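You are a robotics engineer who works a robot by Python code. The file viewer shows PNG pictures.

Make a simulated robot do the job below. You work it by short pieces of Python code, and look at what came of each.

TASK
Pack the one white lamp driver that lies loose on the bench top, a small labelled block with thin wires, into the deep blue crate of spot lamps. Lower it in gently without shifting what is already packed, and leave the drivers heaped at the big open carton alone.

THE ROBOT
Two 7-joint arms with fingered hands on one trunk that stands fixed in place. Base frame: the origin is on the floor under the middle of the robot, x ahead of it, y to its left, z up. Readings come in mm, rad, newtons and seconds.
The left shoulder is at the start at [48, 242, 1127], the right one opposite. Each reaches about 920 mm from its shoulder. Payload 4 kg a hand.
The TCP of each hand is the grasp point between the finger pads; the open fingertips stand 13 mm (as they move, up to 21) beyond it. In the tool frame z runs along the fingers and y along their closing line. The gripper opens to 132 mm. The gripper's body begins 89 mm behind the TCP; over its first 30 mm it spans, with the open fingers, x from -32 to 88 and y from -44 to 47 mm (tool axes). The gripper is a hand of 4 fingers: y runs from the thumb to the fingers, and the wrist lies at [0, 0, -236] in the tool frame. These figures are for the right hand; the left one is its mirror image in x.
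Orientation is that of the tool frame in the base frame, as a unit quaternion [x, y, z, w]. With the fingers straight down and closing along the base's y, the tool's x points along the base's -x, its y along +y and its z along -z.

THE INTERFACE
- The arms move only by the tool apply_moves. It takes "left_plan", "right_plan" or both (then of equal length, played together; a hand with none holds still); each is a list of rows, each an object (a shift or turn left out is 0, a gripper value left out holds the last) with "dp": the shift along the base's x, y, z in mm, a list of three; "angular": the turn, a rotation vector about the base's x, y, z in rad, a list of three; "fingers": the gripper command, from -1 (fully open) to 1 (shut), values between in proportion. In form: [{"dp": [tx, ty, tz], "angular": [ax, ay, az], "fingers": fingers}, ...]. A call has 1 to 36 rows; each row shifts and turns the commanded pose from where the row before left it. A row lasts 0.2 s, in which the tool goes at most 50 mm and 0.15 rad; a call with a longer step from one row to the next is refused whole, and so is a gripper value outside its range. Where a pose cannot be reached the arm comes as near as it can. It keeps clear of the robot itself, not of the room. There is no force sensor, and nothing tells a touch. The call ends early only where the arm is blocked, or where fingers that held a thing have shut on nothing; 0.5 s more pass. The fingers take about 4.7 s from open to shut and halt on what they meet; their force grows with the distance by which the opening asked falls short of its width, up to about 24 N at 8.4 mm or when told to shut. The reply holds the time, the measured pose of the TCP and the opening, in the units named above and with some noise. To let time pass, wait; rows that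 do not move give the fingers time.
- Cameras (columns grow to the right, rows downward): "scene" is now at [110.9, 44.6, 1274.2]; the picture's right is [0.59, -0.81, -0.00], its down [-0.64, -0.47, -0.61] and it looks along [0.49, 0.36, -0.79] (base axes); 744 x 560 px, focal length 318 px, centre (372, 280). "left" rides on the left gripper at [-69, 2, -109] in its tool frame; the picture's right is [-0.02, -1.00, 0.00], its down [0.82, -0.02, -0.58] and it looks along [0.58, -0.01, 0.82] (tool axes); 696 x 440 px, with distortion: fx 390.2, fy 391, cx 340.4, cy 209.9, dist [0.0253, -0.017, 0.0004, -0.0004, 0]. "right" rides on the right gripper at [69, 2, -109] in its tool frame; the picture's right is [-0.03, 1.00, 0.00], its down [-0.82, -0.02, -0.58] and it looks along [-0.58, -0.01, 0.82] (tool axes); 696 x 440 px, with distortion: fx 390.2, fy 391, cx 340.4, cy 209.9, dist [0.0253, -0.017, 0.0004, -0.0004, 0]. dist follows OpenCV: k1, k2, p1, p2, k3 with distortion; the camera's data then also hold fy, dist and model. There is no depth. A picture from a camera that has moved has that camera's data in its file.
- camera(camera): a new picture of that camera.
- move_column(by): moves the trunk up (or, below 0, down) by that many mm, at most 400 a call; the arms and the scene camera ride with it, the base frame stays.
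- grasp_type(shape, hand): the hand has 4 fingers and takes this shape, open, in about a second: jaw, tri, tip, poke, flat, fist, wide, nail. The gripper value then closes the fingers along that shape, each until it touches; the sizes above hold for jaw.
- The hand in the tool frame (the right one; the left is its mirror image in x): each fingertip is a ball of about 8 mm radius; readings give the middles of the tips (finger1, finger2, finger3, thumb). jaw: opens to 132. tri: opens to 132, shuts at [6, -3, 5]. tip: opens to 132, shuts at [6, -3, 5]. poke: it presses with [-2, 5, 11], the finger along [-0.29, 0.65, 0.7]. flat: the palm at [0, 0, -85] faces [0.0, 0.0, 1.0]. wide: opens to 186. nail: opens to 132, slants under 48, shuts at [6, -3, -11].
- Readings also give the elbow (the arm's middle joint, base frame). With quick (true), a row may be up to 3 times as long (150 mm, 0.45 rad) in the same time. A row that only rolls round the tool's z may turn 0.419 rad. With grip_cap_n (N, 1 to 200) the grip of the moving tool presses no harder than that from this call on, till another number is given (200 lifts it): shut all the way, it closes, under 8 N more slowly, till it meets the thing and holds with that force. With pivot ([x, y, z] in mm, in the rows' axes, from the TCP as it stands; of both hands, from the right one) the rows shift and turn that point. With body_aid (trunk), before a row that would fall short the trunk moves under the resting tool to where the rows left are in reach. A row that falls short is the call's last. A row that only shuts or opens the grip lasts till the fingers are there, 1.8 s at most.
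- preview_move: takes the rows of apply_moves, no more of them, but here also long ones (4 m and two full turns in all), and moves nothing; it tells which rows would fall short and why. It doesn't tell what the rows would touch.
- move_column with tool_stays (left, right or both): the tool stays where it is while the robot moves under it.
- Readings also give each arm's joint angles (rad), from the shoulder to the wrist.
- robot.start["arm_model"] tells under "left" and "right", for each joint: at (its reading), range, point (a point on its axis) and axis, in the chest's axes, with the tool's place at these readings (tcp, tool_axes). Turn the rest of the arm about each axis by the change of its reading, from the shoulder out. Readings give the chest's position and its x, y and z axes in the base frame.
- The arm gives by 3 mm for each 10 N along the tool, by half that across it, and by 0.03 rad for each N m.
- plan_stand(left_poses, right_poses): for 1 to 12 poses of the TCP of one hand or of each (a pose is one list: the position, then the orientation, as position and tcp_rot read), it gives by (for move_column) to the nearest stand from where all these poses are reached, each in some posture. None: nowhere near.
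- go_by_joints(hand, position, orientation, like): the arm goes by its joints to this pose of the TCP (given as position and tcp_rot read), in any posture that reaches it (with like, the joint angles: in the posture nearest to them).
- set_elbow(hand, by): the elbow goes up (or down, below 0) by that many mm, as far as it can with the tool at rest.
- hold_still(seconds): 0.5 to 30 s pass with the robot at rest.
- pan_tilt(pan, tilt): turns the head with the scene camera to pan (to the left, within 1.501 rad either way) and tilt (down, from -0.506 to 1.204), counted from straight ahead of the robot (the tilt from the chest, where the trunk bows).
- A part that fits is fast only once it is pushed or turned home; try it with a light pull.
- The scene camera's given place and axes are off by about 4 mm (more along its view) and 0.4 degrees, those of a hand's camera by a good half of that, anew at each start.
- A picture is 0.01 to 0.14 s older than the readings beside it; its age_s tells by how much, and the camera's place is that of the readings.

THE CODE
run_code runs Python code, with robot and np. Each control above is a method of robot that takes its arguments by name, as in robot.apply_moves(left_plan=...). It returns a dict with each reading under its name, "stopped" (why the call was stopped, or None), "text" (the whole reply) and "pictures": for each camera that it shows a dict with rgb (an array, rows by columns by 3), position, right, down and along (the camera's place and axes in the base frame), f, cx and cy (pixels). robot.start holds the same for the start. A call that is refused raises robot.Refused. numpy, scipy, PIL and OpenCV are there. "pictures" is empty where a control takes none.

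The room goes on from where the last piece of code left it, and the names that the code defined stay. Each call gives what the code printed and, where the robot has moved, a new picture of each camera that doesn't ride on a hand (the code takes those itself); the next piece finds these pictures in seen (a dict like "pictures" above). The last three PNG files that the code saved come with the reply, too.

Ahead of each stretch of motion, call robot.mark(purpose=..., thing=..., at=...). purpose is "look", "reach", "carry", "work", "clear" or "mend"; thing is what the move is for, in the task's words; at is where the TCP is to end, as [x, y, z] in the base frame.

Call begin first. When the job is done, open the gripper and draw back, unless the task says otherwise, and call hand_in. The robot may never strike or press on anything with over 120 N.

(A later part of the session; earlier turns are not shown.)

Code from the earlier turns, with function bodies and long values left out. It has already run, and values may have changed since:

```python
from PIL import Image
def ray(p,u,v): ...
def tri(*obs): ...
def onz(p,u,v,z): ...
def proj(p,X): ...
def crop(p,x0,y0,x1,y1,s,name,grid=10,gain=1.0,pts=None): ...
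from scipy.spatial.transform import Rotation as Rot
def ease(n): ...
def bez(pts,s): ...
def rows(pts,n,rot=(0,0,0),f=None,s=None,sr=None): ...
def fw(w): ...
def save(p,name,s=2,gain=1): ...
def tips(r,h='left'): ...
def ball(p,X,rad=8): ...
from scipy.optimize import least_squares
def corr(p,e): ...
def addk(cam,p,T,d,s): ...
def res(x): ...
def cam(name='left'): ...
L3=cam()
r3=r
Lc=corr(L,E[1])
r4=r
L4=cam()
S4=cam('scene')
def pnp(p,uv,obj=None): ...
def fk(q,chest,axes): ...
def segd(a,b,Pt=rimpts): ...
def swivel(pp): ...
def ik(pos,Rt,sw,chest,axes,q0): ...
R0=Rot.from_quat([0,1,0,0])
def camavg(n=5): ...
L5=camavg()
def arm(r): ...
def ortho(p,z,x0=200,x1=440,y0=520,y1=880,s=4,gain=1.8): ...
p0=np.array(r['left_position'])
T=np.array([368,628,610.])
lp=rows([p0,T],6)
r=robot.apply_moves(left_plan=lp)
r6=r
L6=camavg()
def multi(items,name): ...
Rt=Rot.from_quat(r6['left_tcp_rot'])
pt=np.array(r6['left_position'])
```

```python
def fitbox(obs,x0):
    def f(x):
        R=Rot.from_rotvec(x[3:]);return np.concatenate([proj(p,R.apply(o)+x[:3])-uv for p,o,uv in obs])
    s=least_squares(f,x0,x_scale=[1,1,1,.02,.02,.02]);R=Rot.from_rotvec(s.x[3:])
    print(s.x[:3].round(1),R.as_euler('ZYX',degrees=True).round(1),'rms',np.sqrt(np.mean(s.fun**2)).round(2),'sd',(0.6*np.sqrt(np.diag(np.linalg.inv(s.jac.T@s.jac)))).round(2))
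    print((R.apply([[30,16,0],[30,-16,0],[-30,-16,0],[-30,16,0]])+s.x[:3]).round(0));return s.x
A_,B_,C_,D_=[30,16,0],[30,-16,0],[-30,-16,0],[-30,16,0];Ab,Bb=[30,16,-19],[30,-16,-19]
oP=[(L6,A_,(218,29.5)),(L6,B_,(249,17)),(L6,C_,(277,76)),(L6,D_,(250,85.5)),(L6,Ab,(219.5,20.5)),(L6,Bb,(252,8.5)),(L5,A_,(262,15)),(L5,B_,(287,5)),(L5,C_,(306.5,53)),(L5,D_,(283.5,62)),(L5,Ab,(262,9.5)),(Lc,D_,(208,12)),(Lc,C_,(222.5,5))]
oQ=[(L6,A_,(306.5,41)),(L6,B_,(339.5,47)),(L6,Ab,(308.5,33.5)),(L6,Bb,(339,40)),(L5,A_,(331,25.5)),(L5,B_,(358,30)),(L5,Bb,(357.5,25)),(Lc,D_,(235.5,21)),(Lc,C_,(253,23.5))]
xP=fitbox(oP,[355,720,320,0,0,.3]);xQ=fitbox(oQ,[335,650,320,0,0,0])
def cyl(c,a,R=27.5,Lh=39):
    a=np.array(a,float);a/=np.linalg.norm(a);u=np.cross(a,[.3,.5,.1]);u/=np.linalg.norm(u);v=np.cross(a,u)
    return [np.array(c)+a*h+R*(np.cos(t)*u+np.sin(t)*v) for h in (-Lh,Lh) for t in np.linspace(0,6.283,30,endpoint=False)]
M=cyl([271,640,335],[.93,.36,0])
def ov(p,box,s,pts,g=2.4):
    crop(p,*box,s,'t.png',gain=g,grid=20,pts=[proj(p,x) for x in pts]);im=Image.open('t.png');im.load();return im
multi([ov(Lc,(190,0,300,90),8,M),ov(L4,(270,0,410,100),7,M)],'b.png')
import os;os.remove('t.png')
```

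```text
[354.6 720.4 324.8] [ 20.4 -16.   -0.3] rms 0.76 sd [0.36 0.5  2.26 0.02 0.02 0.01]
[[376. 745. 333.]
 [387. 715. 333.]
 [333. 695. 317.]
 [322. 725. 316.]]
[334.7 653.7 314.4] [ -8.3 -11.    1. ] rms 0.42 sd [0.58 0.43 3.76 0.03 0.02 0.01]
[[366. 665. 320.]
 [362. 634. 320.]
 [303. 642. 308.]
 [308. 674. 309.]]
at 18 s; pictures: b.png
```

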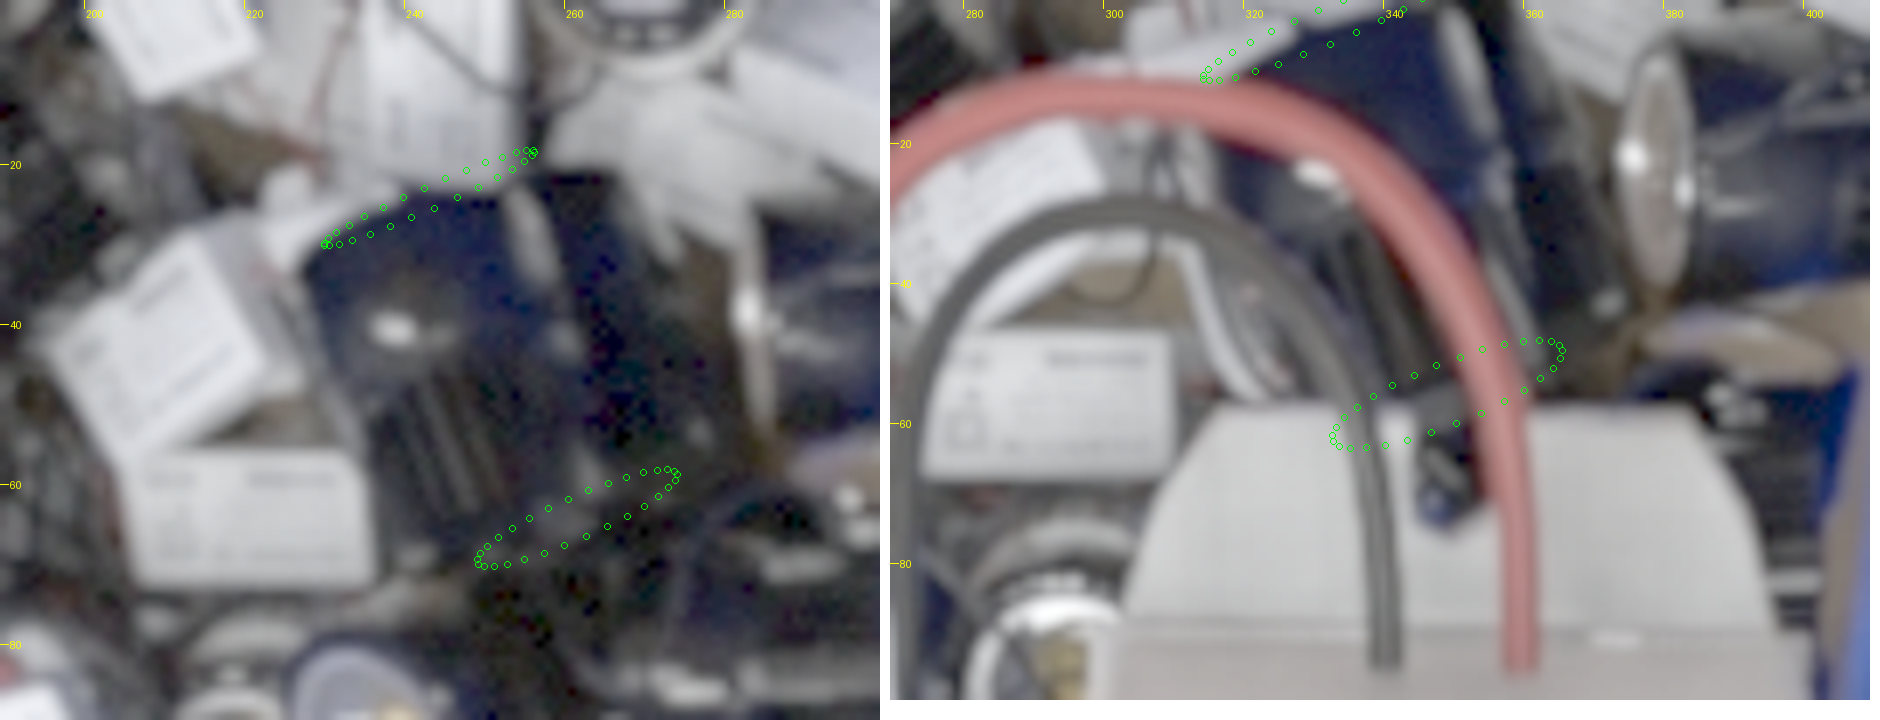

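```python
def sd_box(Pt,x,h=(30,16,10.5)):
    q=Rot.from_rotvec(x[3:]).inv().apply(Pt-x[:3])+[0,0,h[2]];d=np.abs(q)-h
    return np.linalg.norm(np.maximum(d,0),axis=1)+np.minimum(d.max(1),0)
def sd_cyl(Pt,c,a,R=28,Lh=39):
    a=np.array(a,float);a/=np.linalg.norm(a);q=Pt-c;h=q@a;d=np.stack([np.linalg.norm(q-h[:,None]*a,axis=1)-R,np.abs(h)-Lh],1)
    return np.linalg.norm(np.maximum(d,0),axis=1)+np.minimum(d.max(1),0)
lamps={'M':([270,642,348],[.93,.36,0]),'V':([359,605,318],[.28,-.14,.95]),'U':([364,767,311],[0,0,1]),'N':([318,785,362],[.35,.82,-.45])}
def topz(xy,x):
    R=Rot.from_rotvec(x[3:]);n=R.apply([0,0,1]);z=x[2]-((xy-x[:2])@n[:2])/n[2]
    q=R.inv().apply(np.c_[xy,z]-x[:3]);return np.where((abs(q[:,0])<=30)&(abs(q[:,1])<=16),z,-1e3)
def handpts(dl=3.5):
    o=[]
    ch=np.array([[22+dl,5,8],[35+dl,-12,9.5],[46+dl*.7,-43,11.5],[30,-90,12]])
    for x in(-18,18):
        for s in(-1,1):
            for i in range(3):
                for t in np.linspace(0,1,5):
                    y,z,rr=ch[i]*(1-t)+ch[i+1]*t;o.append([x,s*y,z,rr])
    return np.array(o)
HP=handpts()
UB=np.array([[x+3,y+1,18.5] for x in np.linspace(-30,30,21) for y in np.linspace(-16,16,9)])
UT=np.array([[x+3,y+1,18.5] for x in(-40,-35,35,40) for y in np.linspace(-11,11,5)])
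from scipy.spatial import ConvexHull
def pose(yw,pitch,roll=0): return Rot.from_rotvec([np.radians(roll),-np.radians(pitch),0])*Rot.from_rotvec([0,0,np.radians(yw)])*R0
def ev(x,y,yw,pitch,roll=0):
    R=pose(yw,pitch,roll);U=R.apply(np.r_[UB,UT])+[x,y,0]
    gP=topz(U[:,:2],xP)-U[:,2];gQ=topz(U[:,:2],xQ)-U[:,2];z=max(gP.max(),gQ.max())
    m=((gP>0)|(gQ>0))[:len(UB)]
    if (gP[:len(UB)]>0).sum()<3 or (gQ[:len(UB)]>0).sum()<3: return None
    com=R.apply([3,1,8])+[x,y,z];H=ConvexHull(U[:len(UB)][m,:2]);stab=-(H.equations[:,:2]@com[:2]+H.equations[:,2]).max()
    Hh=R.apply(HP[:,:3])+[x,y,z];Uz=U+[0,0,z];Uz=np.r_[Uz,Uz[:len(UB)]+R.apply([0,0,-21])]
    cl={k:round(min((sd_cyl(Hh,*v)-HP[:,3]).min(),sd_cyl(Uz,*v).min()),1) for k,v in lamps.items()}
    return round(z,1),round(stab,1),cl,round((sd_box(Hh,xP)-HP[:,3]).min(),1),round((sd_box(Hh,xQ)-HP[:,3]).min(),1),round(gP.max()-gQ.max(),1)
for pitch,roll in ((3,0),(8,2),(13,4)):
  for yw in (40,50,60,70,80,90):
    best=[]
    for x in range(340,372,3):
        for y in range(672,700,3):
            e=ev(x,y,yw,pitch,roll)
            if e: best.append((min(min(e[2].values()),e[1]),x,y,e))
    best.sort(key=lambda t:-t[0]);print(pitch,yw,str(best[0]).replace('np.float64',''))
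o,d=ray(S4,216,246);pt=np.array(r4['left_position'])
for dy in (0,-15,-30): print((o+d*(pt[1]+dy-o[1])/d[1]-pt).round())
pts=sum([cyl(*v) for v in lamps.values()],[])
ov(L6,(100,0,460,160),5,pts,2).save('a.png');ov(L5,(160,0,440,130),6,pts,2).save('b.png');os.remove('t.png')
```

```text
3 40 ((6.9), 364, 684, ((350.2), (7.2), {'M': (20.2), 'V': (6.9), 'U': (9.8), 'N': (8.3)}, (10.2), (17.4), (11.6)))
3 50 ((6.8), 361, 681, ((348.7), (7.2), {'M': (14.8), 'V': (6.8), 'U': (16.5), 'N': (7.5)}, (11.0), (16.5), (10.4)))
3 60 ((7.7), 361, 684, ((348.7), (8.4), {'M': (10.9), 'V': (11.7), 'U': (17.4), 'N': (7.7)}, (12.0), (18.0), (10.3)))
3 70 ((7.8), 361, 687, ((349.9), (9.4), {'M': (7.8), 'V': (11.9), 'U': (13.1), 'N': (9.9)}, (14.0), (20.8), (11.4)))
3 80 ((8.3), 364, 690, ((350.0), (8.4), {'M': (8.3), 'V': (14.9), 'U': (10.7), 'N': (12.8)}, (10.8), (21.6), (11.6)))
3 90 ((7.3), 364, 693, ((349.3), (9.0), {'M': (7.3), 'V': (18.4), 'U': (9.0), 'N': (16.3)}, (5.5), (20.2), (10.7)))
8 40 ((6.0), 367, 687, ((348.0), (6.9), {'M': (26.2), 'V': (9.1), 'U': (6.3), 'N': (6.0)}, (7.7), (14.8), (8.0)))
8 50 ((6.1), 364, 681, ((346.7), (6.1), {'M': (14.1), 'V': (6.5), 'U': (15.3), 'N': (7.8)}, (8.5), (15.3), (7.0)))
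8 60 ((7.3), 361, 684, ((346.3), (8.6), {'M': (7.3), 'V': (10.9), 'U': (17.0), 'N': (7.6)}, (9.4), (16.1), (6.9)))
8 70 ((6.8), 364, 690, ((347.7), (7.5), {'M': (7.9), 'V': (14.8), 'U': (9.7), 'N': (6.8)}, (10.1), (18.8), (7.5)))
8 80 ((6.8), 367, 693, ((348.1), (7.4), {'M': (7.2), 'V': (19.0), 'U': (6.8), 'N': (10.1)}, (10.2), (17.8), (7.6)))
8 90 ((5.4), 367, 696, ((348.4), (8.4), {'M': (6.2), 'V': (21.5), 'U': (5.4), 'N': (13.9)}, (7.6), (17.2), (7.8)))
13 40 ((5.0), 370, 687, ((346.1), (5.0), {'M': (27.4), 'V': (7.7), 'U': (5.4), 'N': (5.7)}, (5.9), (13.5), (2.7)))
13 50 ((5.2), 364, 681, ((344.2), (5.6), {'M': (10.6), 'V': (5.2), 'U': (15.3), 'N': (7.3)}, (6.4), (12.9), (1.8)))
13 60 ((5.1), 364, 684, ((344.5), (5.1), {'M': (5.3), 'V': (10.3), 'U': (17.4), 'N': (7.7)}, (6.7), (13.7), (2.1)))
13 70 ((5.3), 367, 690, ((345.7), (5.9), {'M': (5.3), 'V': (15.6), 'U': (9.9), 'N': (7.2)}, (6.8), (14.7), (2.8)))
13 80 ((3.9), 370, 693, ((346.7), (4.2), {'M': (3.9), 'V': (20.2), 'U': (6.6), 'N': (10.4)}, (6.8), (13.9), (3.1)))
13 90 ((2.7), 370, 696, ((346.9), (5.4), {'M': (2.7), 'V': (21.9), 'U': (4.8), 'N': (14.3)}, (7.0), (13.2), (3.4)))
[ -19.    0. -129.]
[ -24.  -15. -115.]
[ -29.  -30. -102.]
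at 18 s; pictures: a.png, b.png
```

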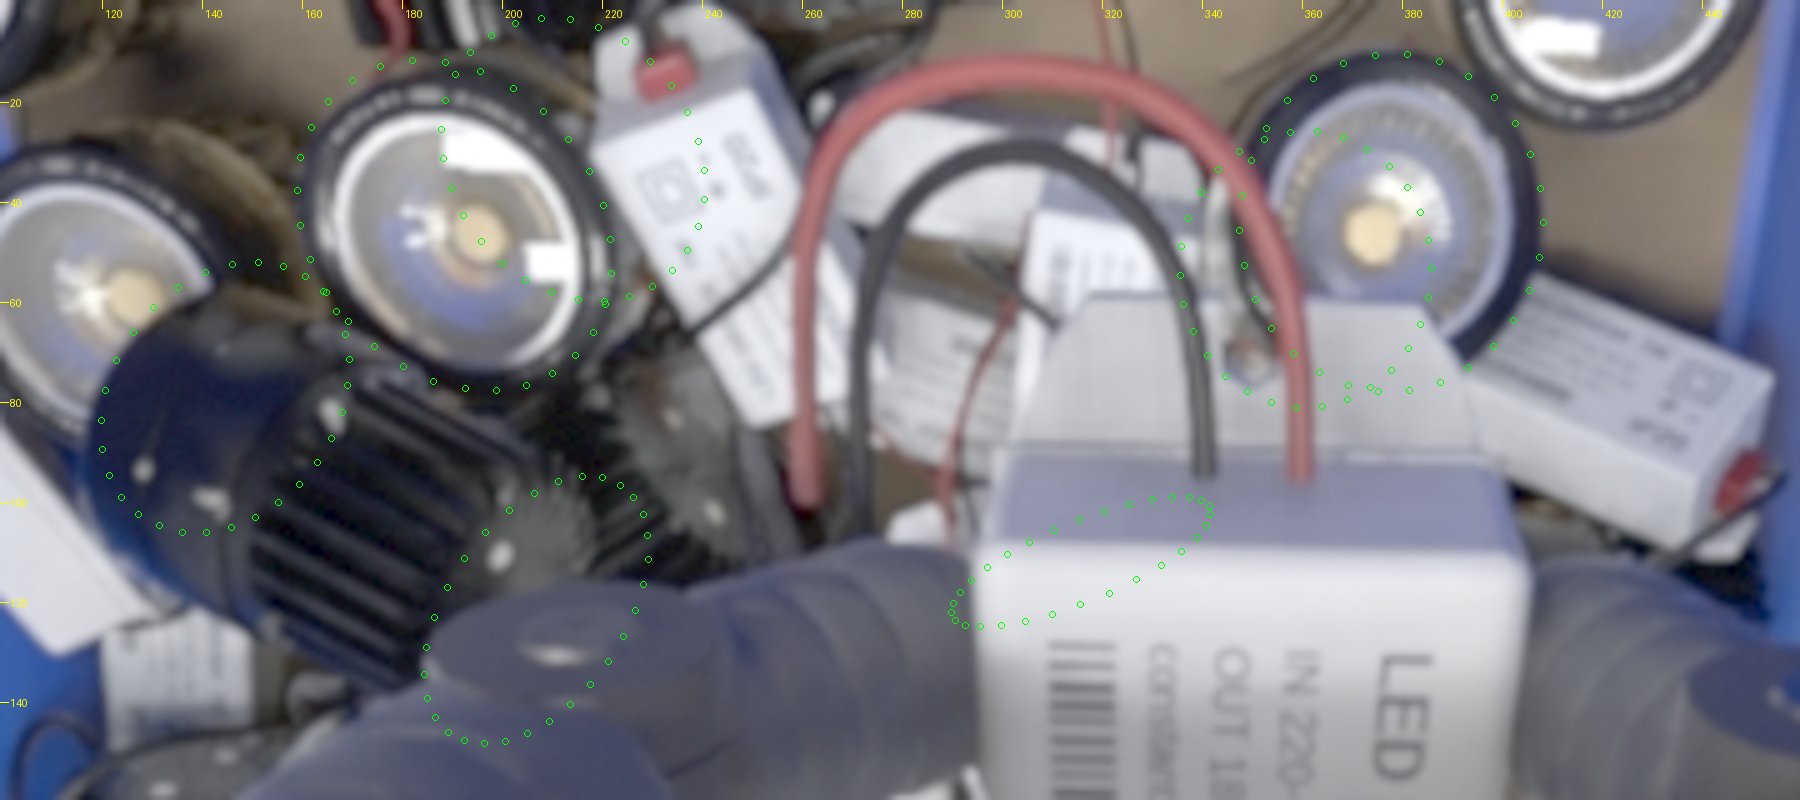

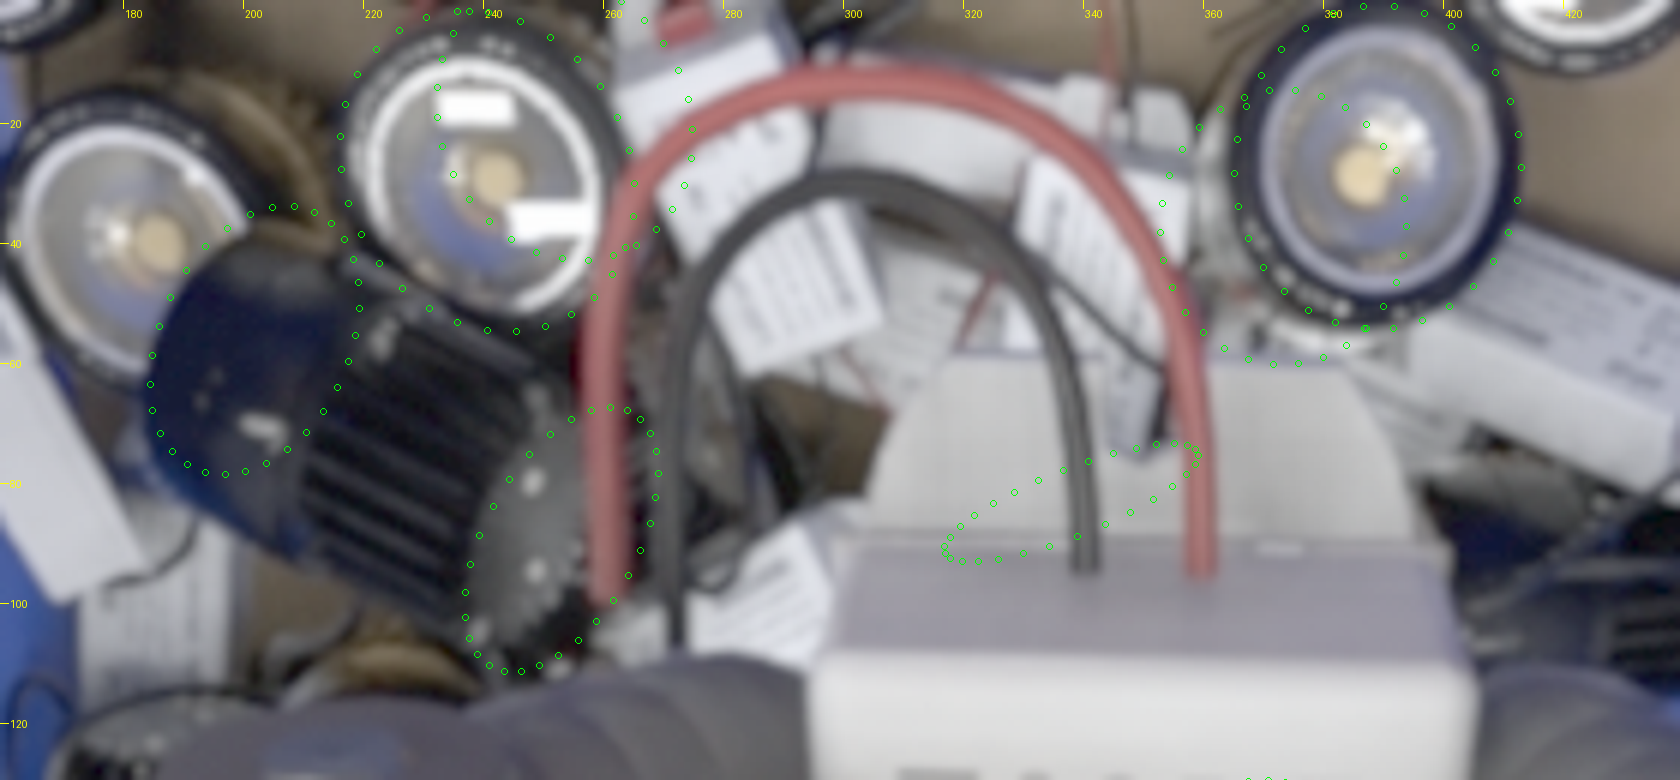

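```python
for pitch,roll in ((4,6),(6,6),(6,9),(8,6),(8,9)):
  for yw in (55,62,70):
    best=[]
    for x in range(354,372,2):
        for y in range(678,696,2):
            e=ev(x,y,yw,pitch,roll)
            if e: best.append((min(min(e[2].values()),e[1]),x,y,e))
    best.sort(key=lambda t:-t[0]);print(pitch,roll,yw,str(best[0]).replace('np.float64',''))
RT=pose(60,6,7)
for pos in ([395,688,400],[363,686,346]):
  for dz in (-170,-190,-220):
    for sw in (35,50,60):
        ch=np.array(r['chest position'])+[0,0,dz]
        q,c=ik(np.array(pos),RT.as_matrix(),np.radians(sw),ch,r['chest axes'],r['left_joint angles'])
        p_,_=fk(q,ch,r['chest axes'])
        print(pos,dz,sw,q.round(2),round(c,1),p_[3].round(0),round(segd(p_[1],p_[3])),round(segd(p_[3],p_[4])),round(segd(p_[4],p_[5])))
p0=np.array(r['left_position']);T=np.array([393,686,590.])
lp=rows([p0,T],11,rot=(RT*Rot.from_quat(r['left_tcp_rot']).inv()).as_rotvec());print(max(np.linalg.norm(x['angular']) for x in lp))
print(robot.preview_move(left_plan=lp)['text'])
```

```text
4 6 55 ((8.8), 360, 684, ((345.4), (9.8), {'M': (10.4), 'V': (8.8), 'U': (16.9), 'N': (8.8)}, (11.2), (11.0), (4.6)))
4 6 62 ((8.9), 362, 686, ((346.3), (9.0), {'M': (8.9), 'V': (13.3), 'U': (13.4), 'N': (9.6)}, (12.0), (14.2), (4.5)))
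4 6 70 ((8.5), 364, 690, ((347.1), (10.4), {'M': (8.8), 'V': (15.8), 'U': (8.5), 'N': (9.7)}, (12.6), (18.0), (4.4)))
6 6 55 ((8.3), 360, 684, ((344.8), (10.2), {'M': (9.3), 'V': (8.6), 'U': (17.1), 'N': (8.3)}, (10.2), (10.8), (3.6)))
6 6 62 ((8.5), 364, 686, ((345.4), (8.5), {'M': (9.1), 'V': (12.8), 'U': (13.9), 'N': (9.4)}, (10.1), (15.0), (3.0)))
6 6 70 ((8.4), 366, 690, ((346.3), (8.6), {'M': (8.4), 'V': (15.8), 'U': (8.8), 'N': (9.3)}, (10.7), (18.1), (3.0)))
6 9 55 ((8.6), 362, 686, ((343.8), (8.6), {'M': (10.9), 'V': (9.6), 'U': (14.9), 'N': (8.6)}, (10.1), (9.3), (0.6)))
6 9 62 ((8.4), 364, 688, ((344.6), (8.4), {'M': (9.0), 'V': (15.5), 'U': (11.2), 'N': (9.1)}, (10.6), (13.1), (0.3)))
6 9 70 ((7.0), 366, 690, ((345.5), (8.5), {'M': (7.0), 'V': (16.7), 'U': (8.1), 'N': (10.9)}, (11.2), (17.3), (-0.4)))
8 6 55 ((7.8), 360, 684, ((344.1), (9.7), {'M': (8.2), 'V': (8.4), 'U': (17.2), 'N': (7.8)}, (9.2), (10.7), (2.6)))
8 6 62 ((7.3), 366, 688, ((345.4), (7.3), {'M': (10.4), 'V': (14.6), 'U': (12.5), 'N': (7.6)}, (8.9), (16.5), (2.2)))
8 6 70 ((7.0), 366, 690, ((345.8), (9.0), {'M': (7.0), 'V': (15.8), 'U': (8.9), 'N': (8.9)}, (9.6), (16.8), (2.3)))
8 9 55 ((8.2), 364, 686, ((344.3), (8.2), {'M': (11.3), 'V': (10.2), 'U': (14.7), 'N': (8.8)}, (9.6), (11.1), (-0.7)))
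8 9 62 ((7.8), 364, 688, ((344.8), (7.8), {'M': (7.8), 'V': (15.5), 'U': (11.4), 'N': (8.7)}, (10.3), (13.8), (-0.8)))
8 9 70 ((6.7), 368, 690, ((345.5), (6.7), {'M': (7.2), 'V': (17.1), 'U': (8.5), 'N': (10.8)}, (10.1), (16.3), (-0.4)))
[395, 688, 400] -170 35 [ 1.35  1.18 -2.33  1.06 -1.15  0.49 -0.76] 0.0 [190. 561. 889.] 168 143 134
[395, 688, 400] -170 50 [ 1.04  1.24 -1.8   1.06 -1.44  0.62 -0.69] 0.0 [159. 568. 867.] 151 138 135
[395, 688, 400] -170 60 [ 0.78  1.24 -1.4   1.06 -1.59  0.71 -0.68] 0.0 [141. 568. 850.] 136 129 132
[395, 688, 400] -190 35 [ 1.49  1.21 -2.44  1.13 -1.18  0.49 -0.72] 0.0 [186. 566. 888.] 166 146 137
[395, 688, 400] -190 50 [ 1.14  1.28 -1.89  1.13 -1.45  0.63 -0.65] 0.0 [154. 574. 864.] 147 140 138
[395, 688, 400] -190 60 [ 0.82  1.29 -1.43  1.13 -1.61  0.73 -0.65] 0.0 [135. 574. 845.] 132 131 135
[395, 688, 400] -220 35 [ 1.67  1.25 -2.57  1.21 -1.24  0.53 -0.67] 2.3 [175. 574. 882.] 157 148 140
[395, 688, 400] -220 50 [ 1.35  1.34 -2.07  1.21 -1.46  0.66 -0.62] 0.0 [146. 581. 860.] 140 143 141
[395, 688, 400] -220 60 [ 0.93  1.36 -1.52  1.21 -1.61  0.76 -0.61] 0.0 [126. 582. 838.] 123 133 139
[363, 686, 346] -170 35 [ 1.03  1.15 -2.05  0.96 -1.17  0.43 -0.81] 0.0 [176. 554. 845.] 127 113 117
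[363, 686, 346] -170 50 [ 0.75  1.17 -1.55  0.96 -1.46  0.55 -0.74] 0.0 [148. 557. 827.] 112 106 116
[363, 686, 346] -170 60 [ 0.55  1.16 -1.22  0.96 -1.62  0.64 -0.74] 0.0 [131. 556. 812.] 99 96 114
[363, 686, 346] -190 35 [ 1.14  1.2  -2.14  1.05 -1.22  0.43 -0.75] 0.0 [172. 563. 846.] 129 118 123
[363, 686, 346] -190 50 [ 0.79  1.23 -1.59  1.05 -1.5   0.57 -0.69] 0.0 [141. 566. 825.] 112 111 122
[363, 686, 346] -190 60 [ 0.55  1.22 -1.2   1.05 -1.65  0.66 -0.69] 0.0 [123. 565. 808.] 98 101 120
[363, 686, 346] -220 35 [ 1.34  1.25 -2.32  1.16 -1.28  0.44 -0.67] 0.0 [167. 572. 845.] 127 124 129
[363, 686, 346] -220 50 [ 0.9   1.31 -1.67  1.16 -1.53  0.59 -0.62] 0.0 [133. 577. 822.] 108 117 129
[363, 686, 346] -220 60 [ 0.56  1.3  -1.19  1.16 -1.67  0.69 -0.63] 0.0 [112. 576. 802.] 93 107 127
0.14328578015809235
every row is in reach
left fingertips at the last pose, as now bent (base frame): [[384.0, 713.0, 586.0], [366.0, 682.0, 580.0], [404.0, 660.0, 582.0], [421.0, 692.0, 587.0]]
at 18 s; pictures: scene
```

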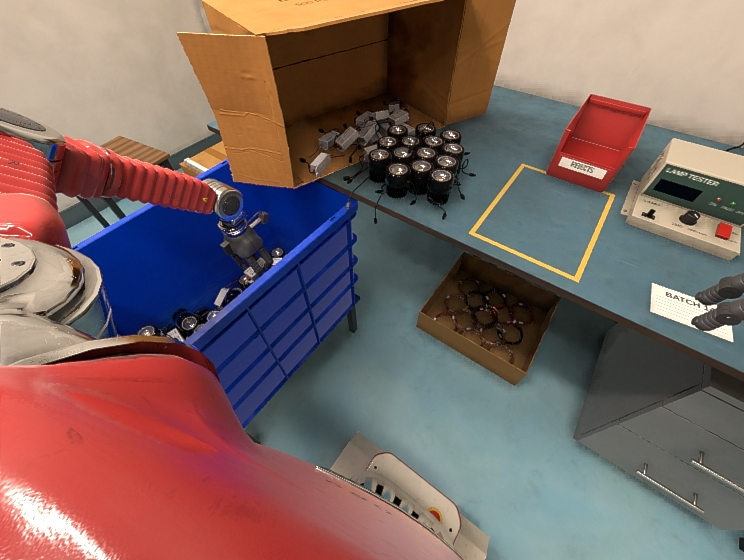

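```python
RT=pose(60,6,8.5)
T=np.array([392,686,578.])
lp=rows([p0,T],11,rot=(RT*Rot.from_quat(r['left_tcp_rot']).inv()).as_rotvec())
robot.mark(purpose='carry',thing='white lamp driver',at=[363,687,345])
r=robot.apply_moves(left_plan=lp); print(r['text']); r7=r; arm(r)
L7=camavg(); save(L7,'a.png',gain=1.4); ov(L7,(120,0,560,160),4,pts,2).save('b.png'); os.remove('t.png'); ortho(L7,335,260,520,500,900,s=4).save('c.png')
```

```text
t: 21.1
left_position: [392.4, 686.0, 576.4]
left_tcp_rot: [-0.498, 0.862, 0.038, 0.08]
left_gripper_width: 29.4
left_shape: jaw
left_fingertips: [[-18.0, 21.7, 4.6], [18.6, 22.1, 4.7], [18.3, -22.1, 4.6], [-17.8, -21.6, 5.1]]
left_joint angles: [1.185, 1.257, -1.991, 1.126, -1.475, 0.588, -0.592]
left_elbow: [162.1, 569.4, 1050.9]
right_position: [448.3, -201.4, 1002.0]
right_tcp_rot: [0.0, 1.0, 0.0, -0.001]
right_gripper_width: 132.3
right_shape: jaw
right_fingertips: [[17.3, 73.9, 5.0], [-18.6, 74.1, 5.3], [-18.0, -74.5, 5.6], [18.9, -74.3, 4.6]]
right_joint angles: [1.796, 0.84, -1.381, 2.007, 1.765, -1.789, -0.374]
right_elbow: [303.3, -486.5, 1165.1]
left joints allow a turn about the tool's z of: [2.443, -3.665]
trunk travel left (down, up): [-355.0, 401.0]
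chest position: [29.5, 0.8, 1128.9]
chest axes: [[0.9943, 0.0, -0.1068], [0.0, 1.0, -0.0001], [0.1068, 0.0001, 0.9943]]
head pan, tilt: [0.63, 0.915]
swivel 47.0 clear 331 176
at 21 s; pictures: scene, a.png, b.png, c.png
```

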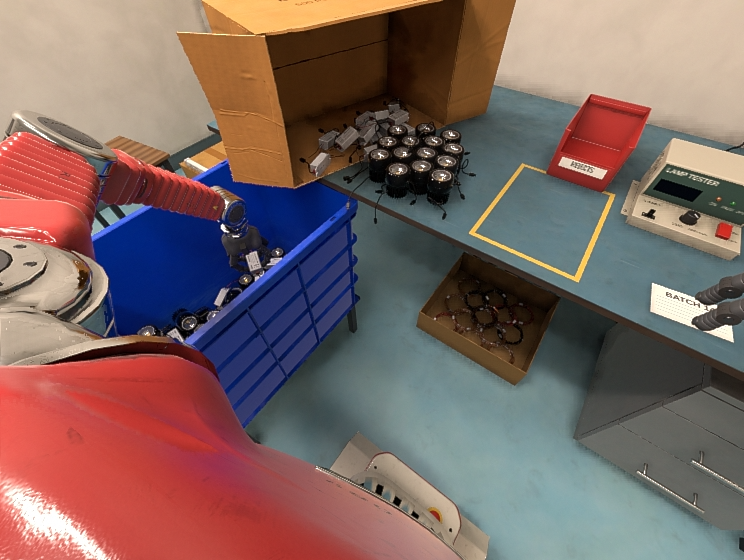

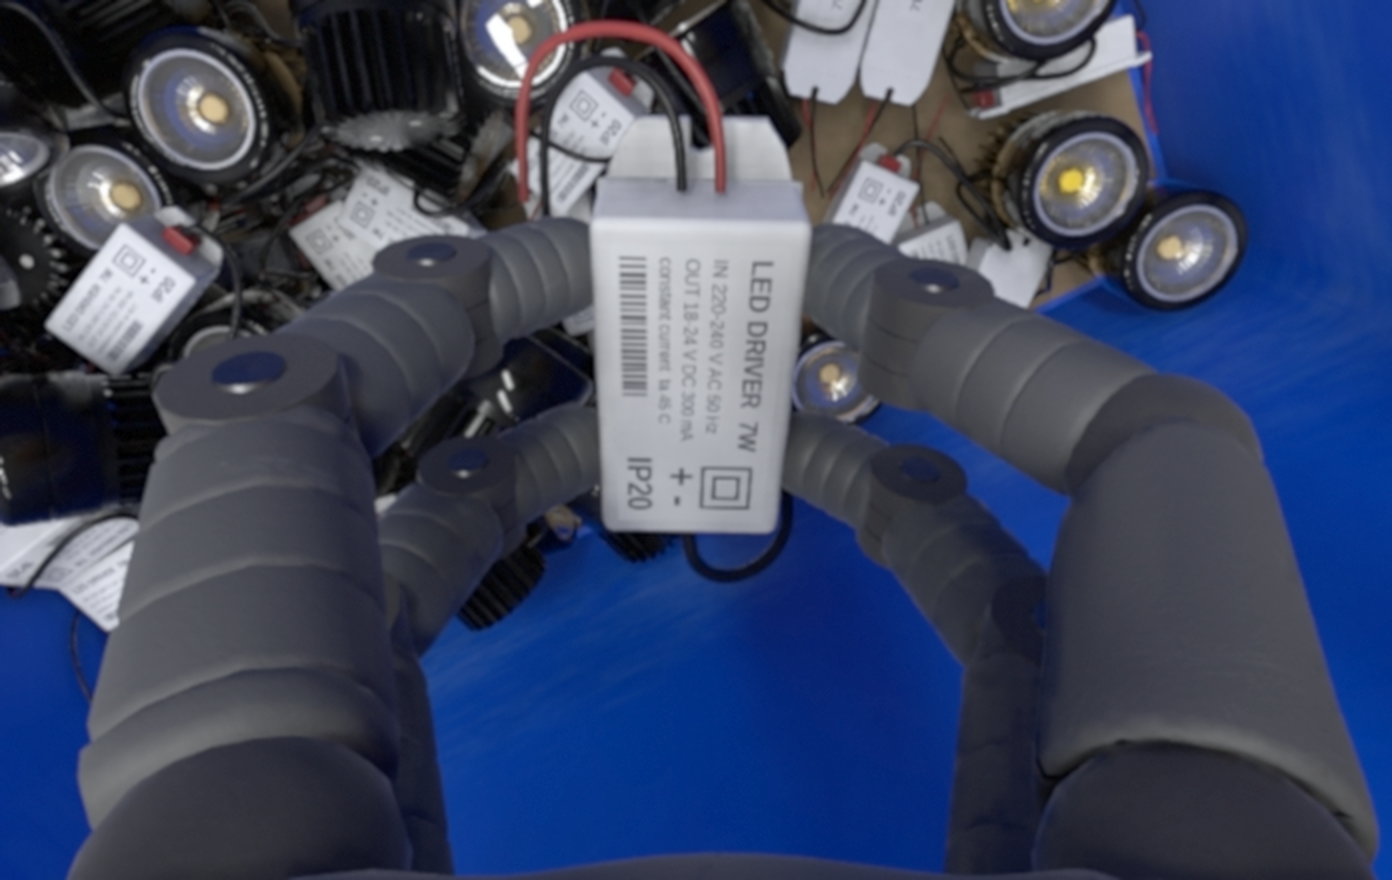

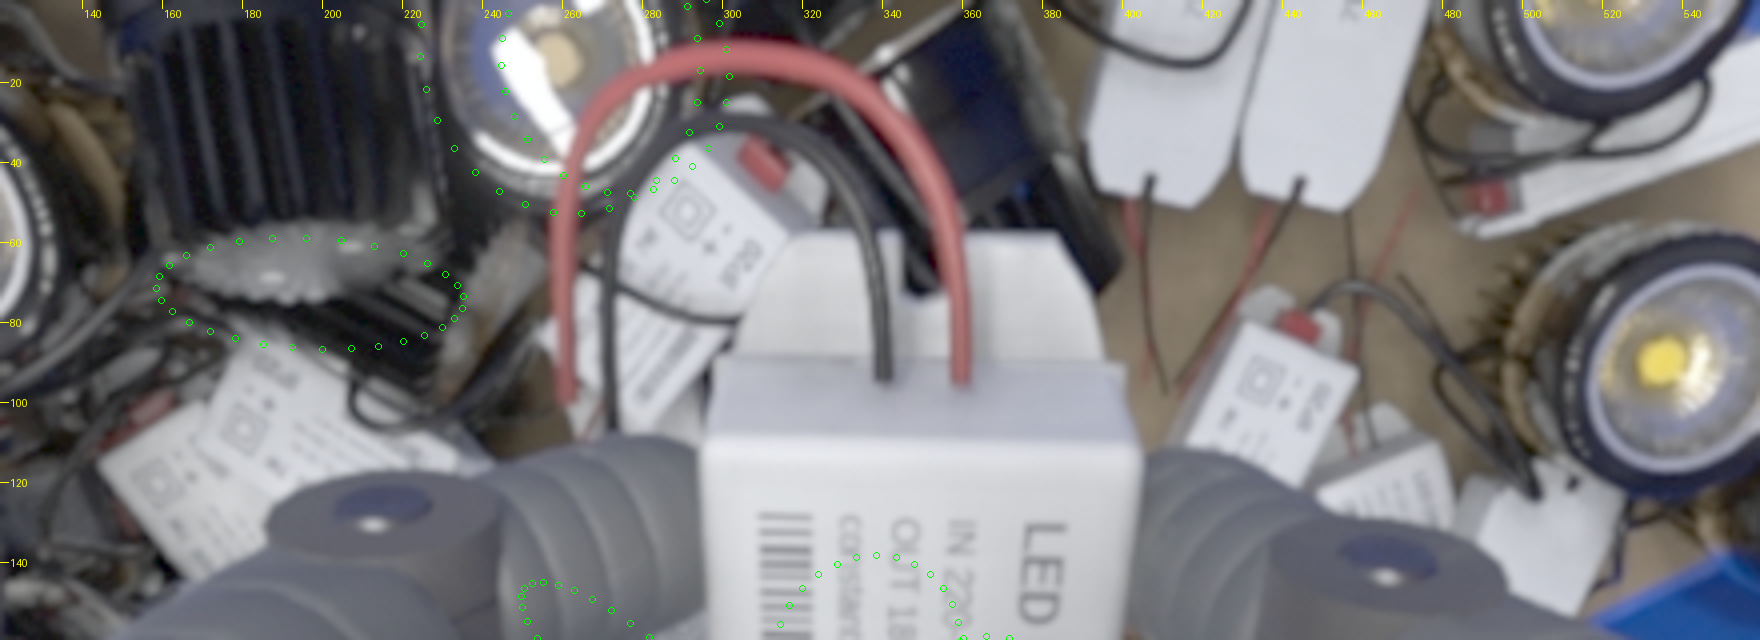

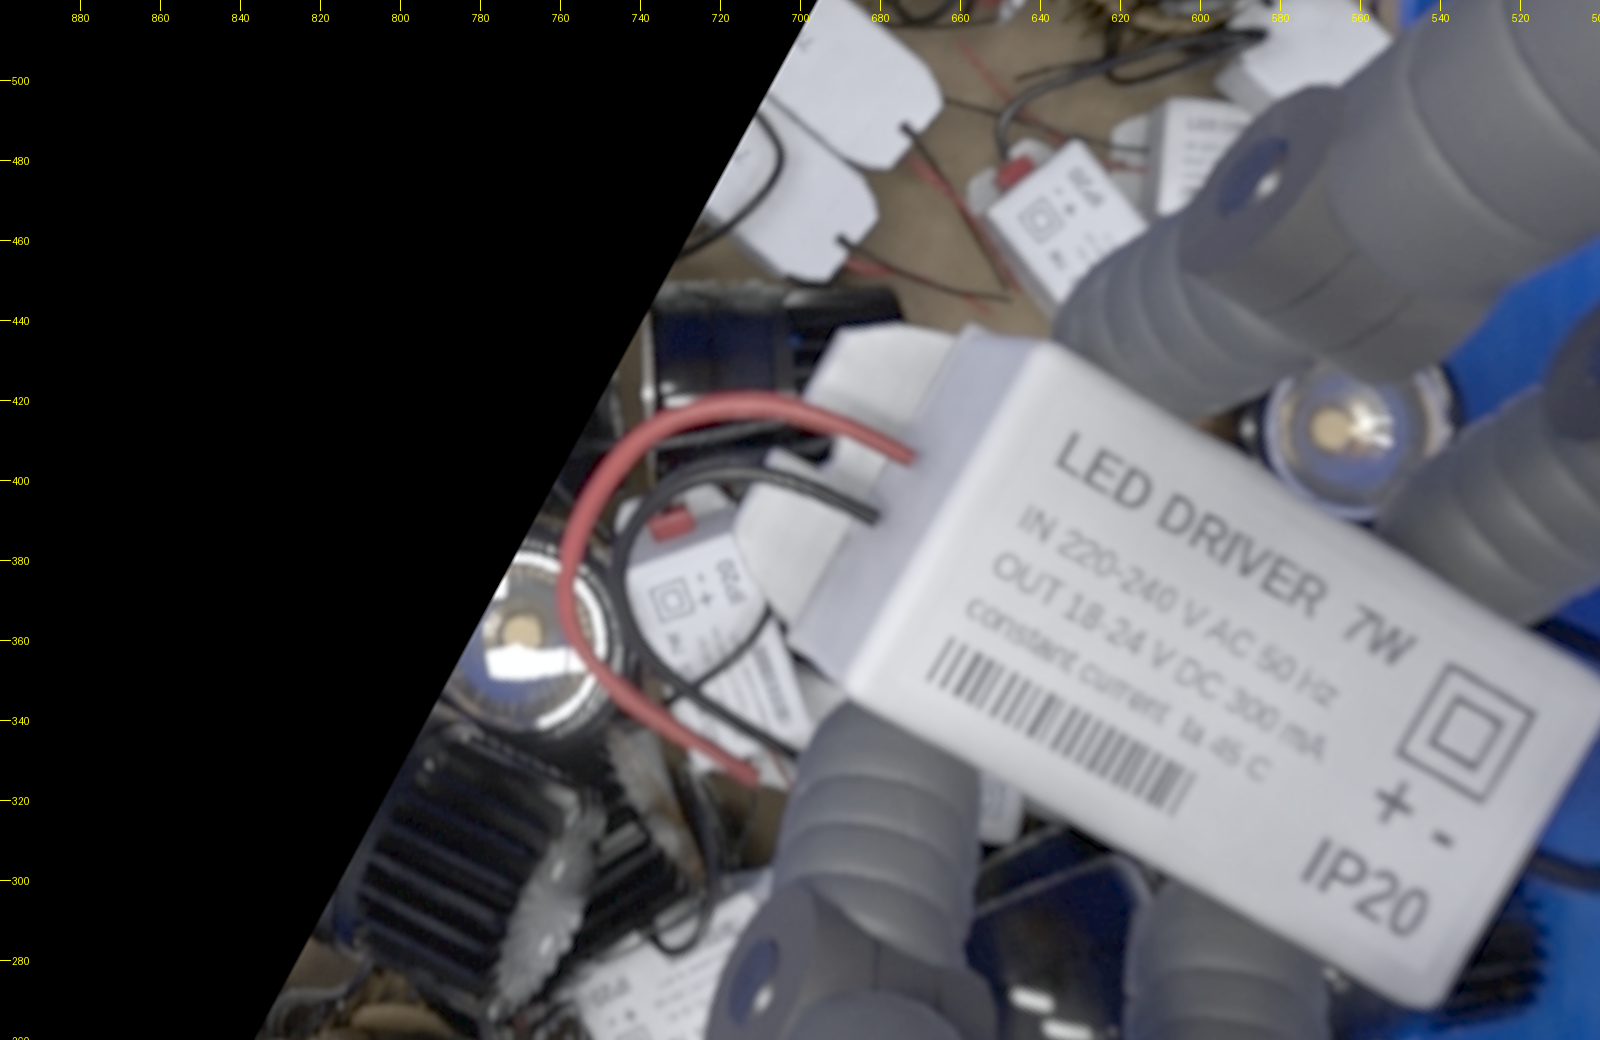

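```python
print(tri((L7,291,52.3),(L6,233.5,37.5)),tri((L7,296.8,61.5),(L6,243,37.5)),topz(np.array([[370,731.],[370,722]]),xP))
robot.mark(purpose='carry',thing='white lamp driver',at=[363,687,345])
r=robot.move_column(by=-170); print(r['text']); r8=r; arm(r)
L8=camavg(); save(L8,'a.png',gain=1.4); ov(L8,(120,0,560,160),4,pts,2).save('b.png'); os.remove('t.png')
```

```text
(array([369.4, 732.2, 332.6]), [0.1, 0.1]) (array([369.7, 723.5, 332.5]), [0.2, 0.2]) [329.9592 329.105 ]
t: 23.9
left_position: [391.9, 685.6, 407.4]
left_tcp_rot: [-0.498, 0.862, 0.036, 0.082]
left_gripper_width: 29.4
left_shape: jaw
left_fingertips: [[-18.0, 21.7, 4.6], [18.6, 22.1, 4.7], [18.3, -22.1, 4.6], [-17.8, -21.6, 5.1]]
left_joint angles: [0.806, 1.386, -1.319, 1.278, -1.71, 0.646, -0.524]
left_elbow: [147.0, 583.4, 875.0]
right_position: [448.6, -198.9, 831.6]
right_tcp_rot: [0.0, 1.0, 0.001, -0.001]
right_gripper_width: 132.3
right_shape: jaw
right_fingertips: [[17.3, 73.9, 5.0], [-18.6, 74.1, 5.3], [-18.0, -74.5, 5.6], [18.9, -74.3, 4.6]]
right_joint angles: [1.693, 0.808, -0.995, 2.157, 1.735, -2.009, -0.218]
right_elbow: [353.2, -479.0, 927.2]
trunk travel left (down, up): [-185.0, 571.0]
chest position: [74.5, -0.0, 958.5]
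chest axes: [[0.9582, 0.0, -0.2861], [0.0, 1.0, -0.0001], [0.2861, 0.0001, 0.9582]]
head pan, tilt: [0.63, 0.915]
swivel 55.0 clear 162 126
at 24 s; pictures: scene, a.png, b.png
```

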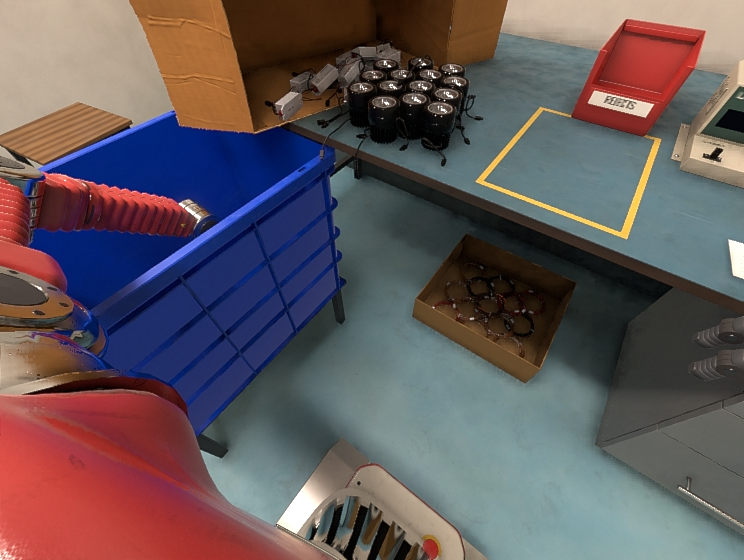

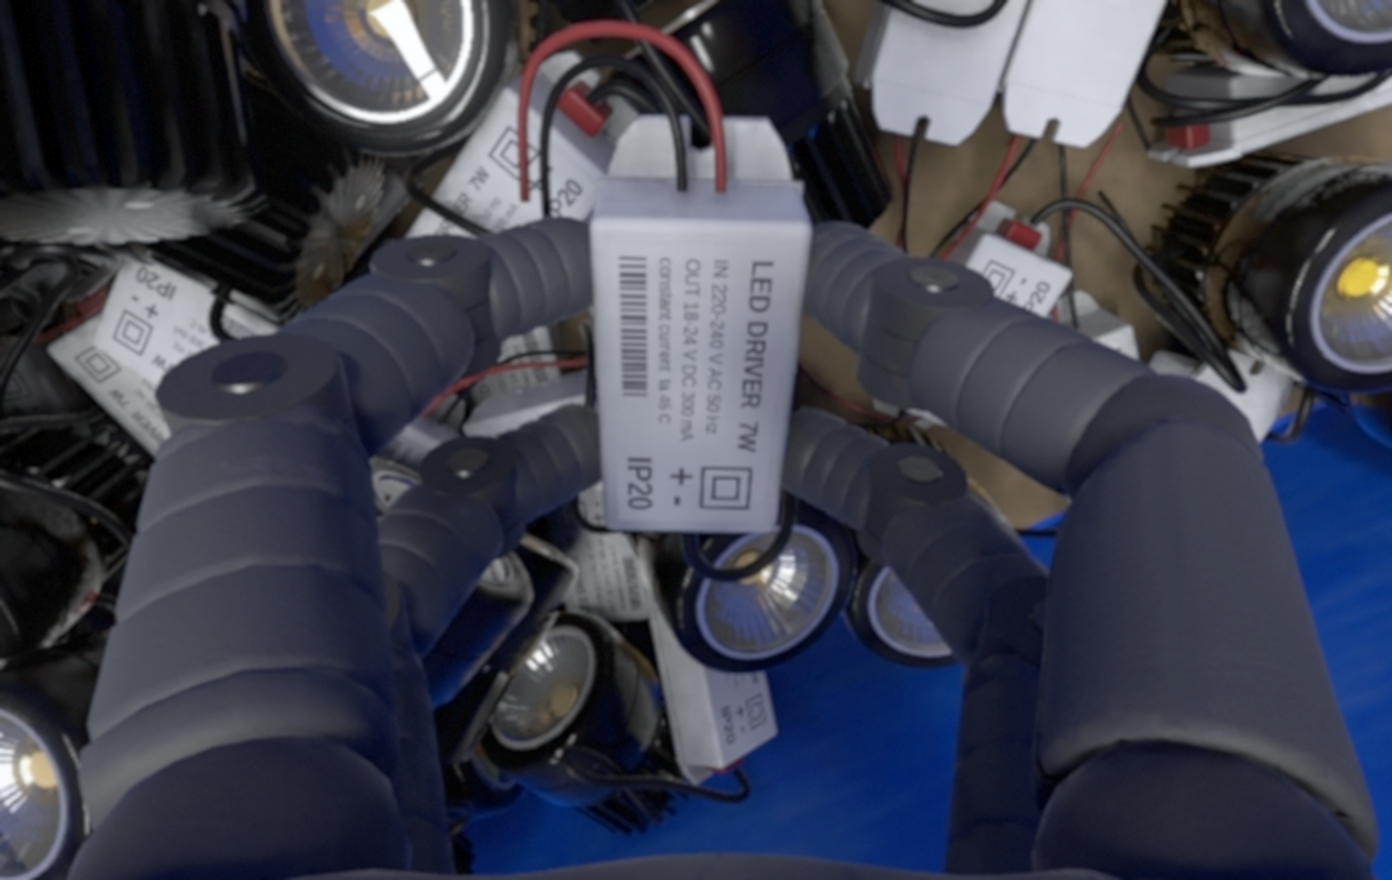

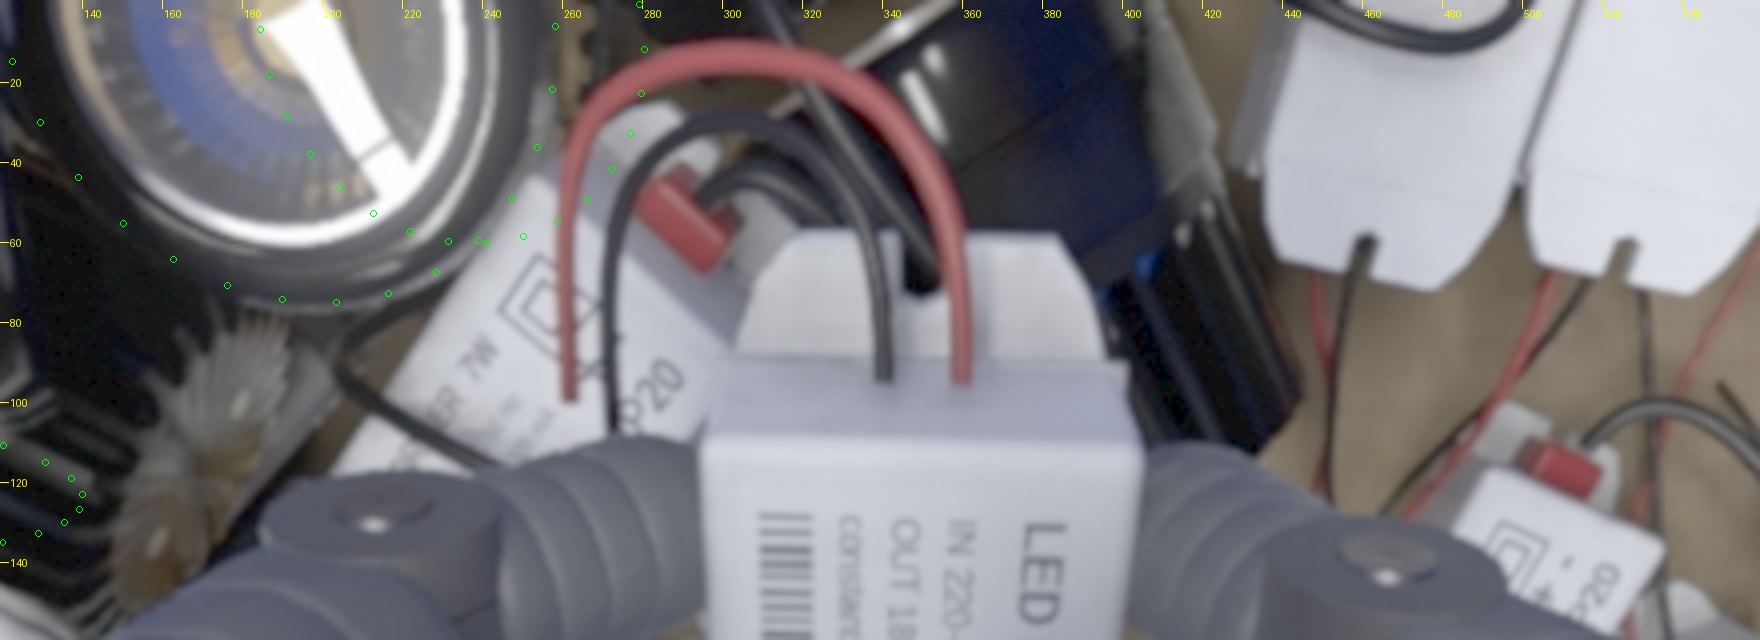

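```python
print('sq',tri((L7,291,52.3),(L6,233.5,37.5),(L8,256.5,76.5)),tri((L6,233.5,37.5),(L8,256.5,76.5)),tri((L7,291,52.3),(L8,256.5,76.5)))
print('A',tri((L6,218,29.5),(L8,252.5,42.5),(L5,262,15)))
print('V led',tri((L6,374.3,46.5),(L8,377,283)),'V2',tri((L7,415,186),(L8,440,292)))
print('M',tri((L7,296,190),(L8,288,285)))
xP=fitbox(oP+[(L8,A_,(252.5,42.5)),(L8,[19.5,6,0],(256.5,76.5)),(L7,[19.5,6,0],(291,52.3)),(L6,[19.5,6,0],(233.5,37.5))],xP)
def boxpts(x): 
    c=np.array([A_,B_,C_,D_,A_],float);return [Rot.from_rotvec(x[3:]).apply(c[i]*(1-t)+c[i+1]*t)+x[:3] for i in range(4) for t in np.linspace(0,1,10)]
ov(L8,(170,20,450,380),4,pts+boxpts(xP)+boxpts(xQ),2).save('b.png'); os.remove('t.png')
for xy in ((363,687),(361,686),(364,688)): print(xy,str(ev(*xy,60,6,8.5)).replace('np.float64',''))
for sw in (35,50,60,70):
    ch=np.array(r['chest position'])
    q,c=ik(np.array([363,687,345]),RT.as_matrix(),np.radians(sw),ch,r['chest axes'],r['left_joint angles'])
    p_,_=fk(q,ch,r['chest axes'])
    print(sw,q.round(2),round(c,1),p_[3].round(0),round(segd(p_[1],p_[3])),round(segd(p_[3],p_[4])),round(segd(p_[4],p_[5])))
```

```text
sq (array([369.7, 731.4, 336.8]), [0.9, 0.3, 0.9]) (array([370. , 730.6, 339.3]), [0.4, 0.4]) (array([371.3, 731.6, 347.4]), [0.7, 0.7])
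A (array([377.2, 743.1, 342.2]), [0.3, 0.6, 0.8])
V led (array([366.8, 601.5, 340.8]), [0.7, 0.7]) V2 (array([405. , 567.6, 331.7]), [8.6, 8.6])
M (array([303.8, 611.3, 311. ]), [4.5, 4.5])
[355.1 718.9 331.5] [ 20.  -19.   -0.2] rms 0.97 sd [0.22 0.2  1.17 0.02 0.01 0.01]
[[376. 744. 341.]
 [387. 714. 341.]
 [334. 694. 322.]
 [323. 724. 322.]]
(363, 687) ((353.0), (11.0), {'M': (11.8), 'V': (16.5), 'U': (12.6), 'N': (10.5)}, (12.1), (19.5), (9.4))
(361, 686) ((352.6), (10.2), {'M': (9.7), 'V': (15.1), 'U': (13.3), 'N': (10.8)}, (12.5), (18.4), (9.4))
(364, 688) ((353.4), (10.6), {'M': (13.3), 'V': (17.4), 'U': (11.9), 'N': (9.9)}, (12.1), (20.2), (9.6))
35 [ 1.13  1.26 -1.96  1.12 -1.46  0.38 -0.59] 0.0 [186. 570. 856.] 142 126 127
50 [ 0.68  1.27 -1.31  1.12 -1.68  0.52 -0.59] 0.0 [152. 571. 835.] 124 118 125
60 [ 0.43  1.23 -0.92  1.12 -1.8   0.62 -0.61] 0.0 [131. 567. 817.] 108 107 120
70 [ 0.26  1.17 -0.61  1.12 -1.91  0.71 -0.66] 0.0 [114. 560. 798.] 89 92 114
at 24 s; pictures: b.png
```

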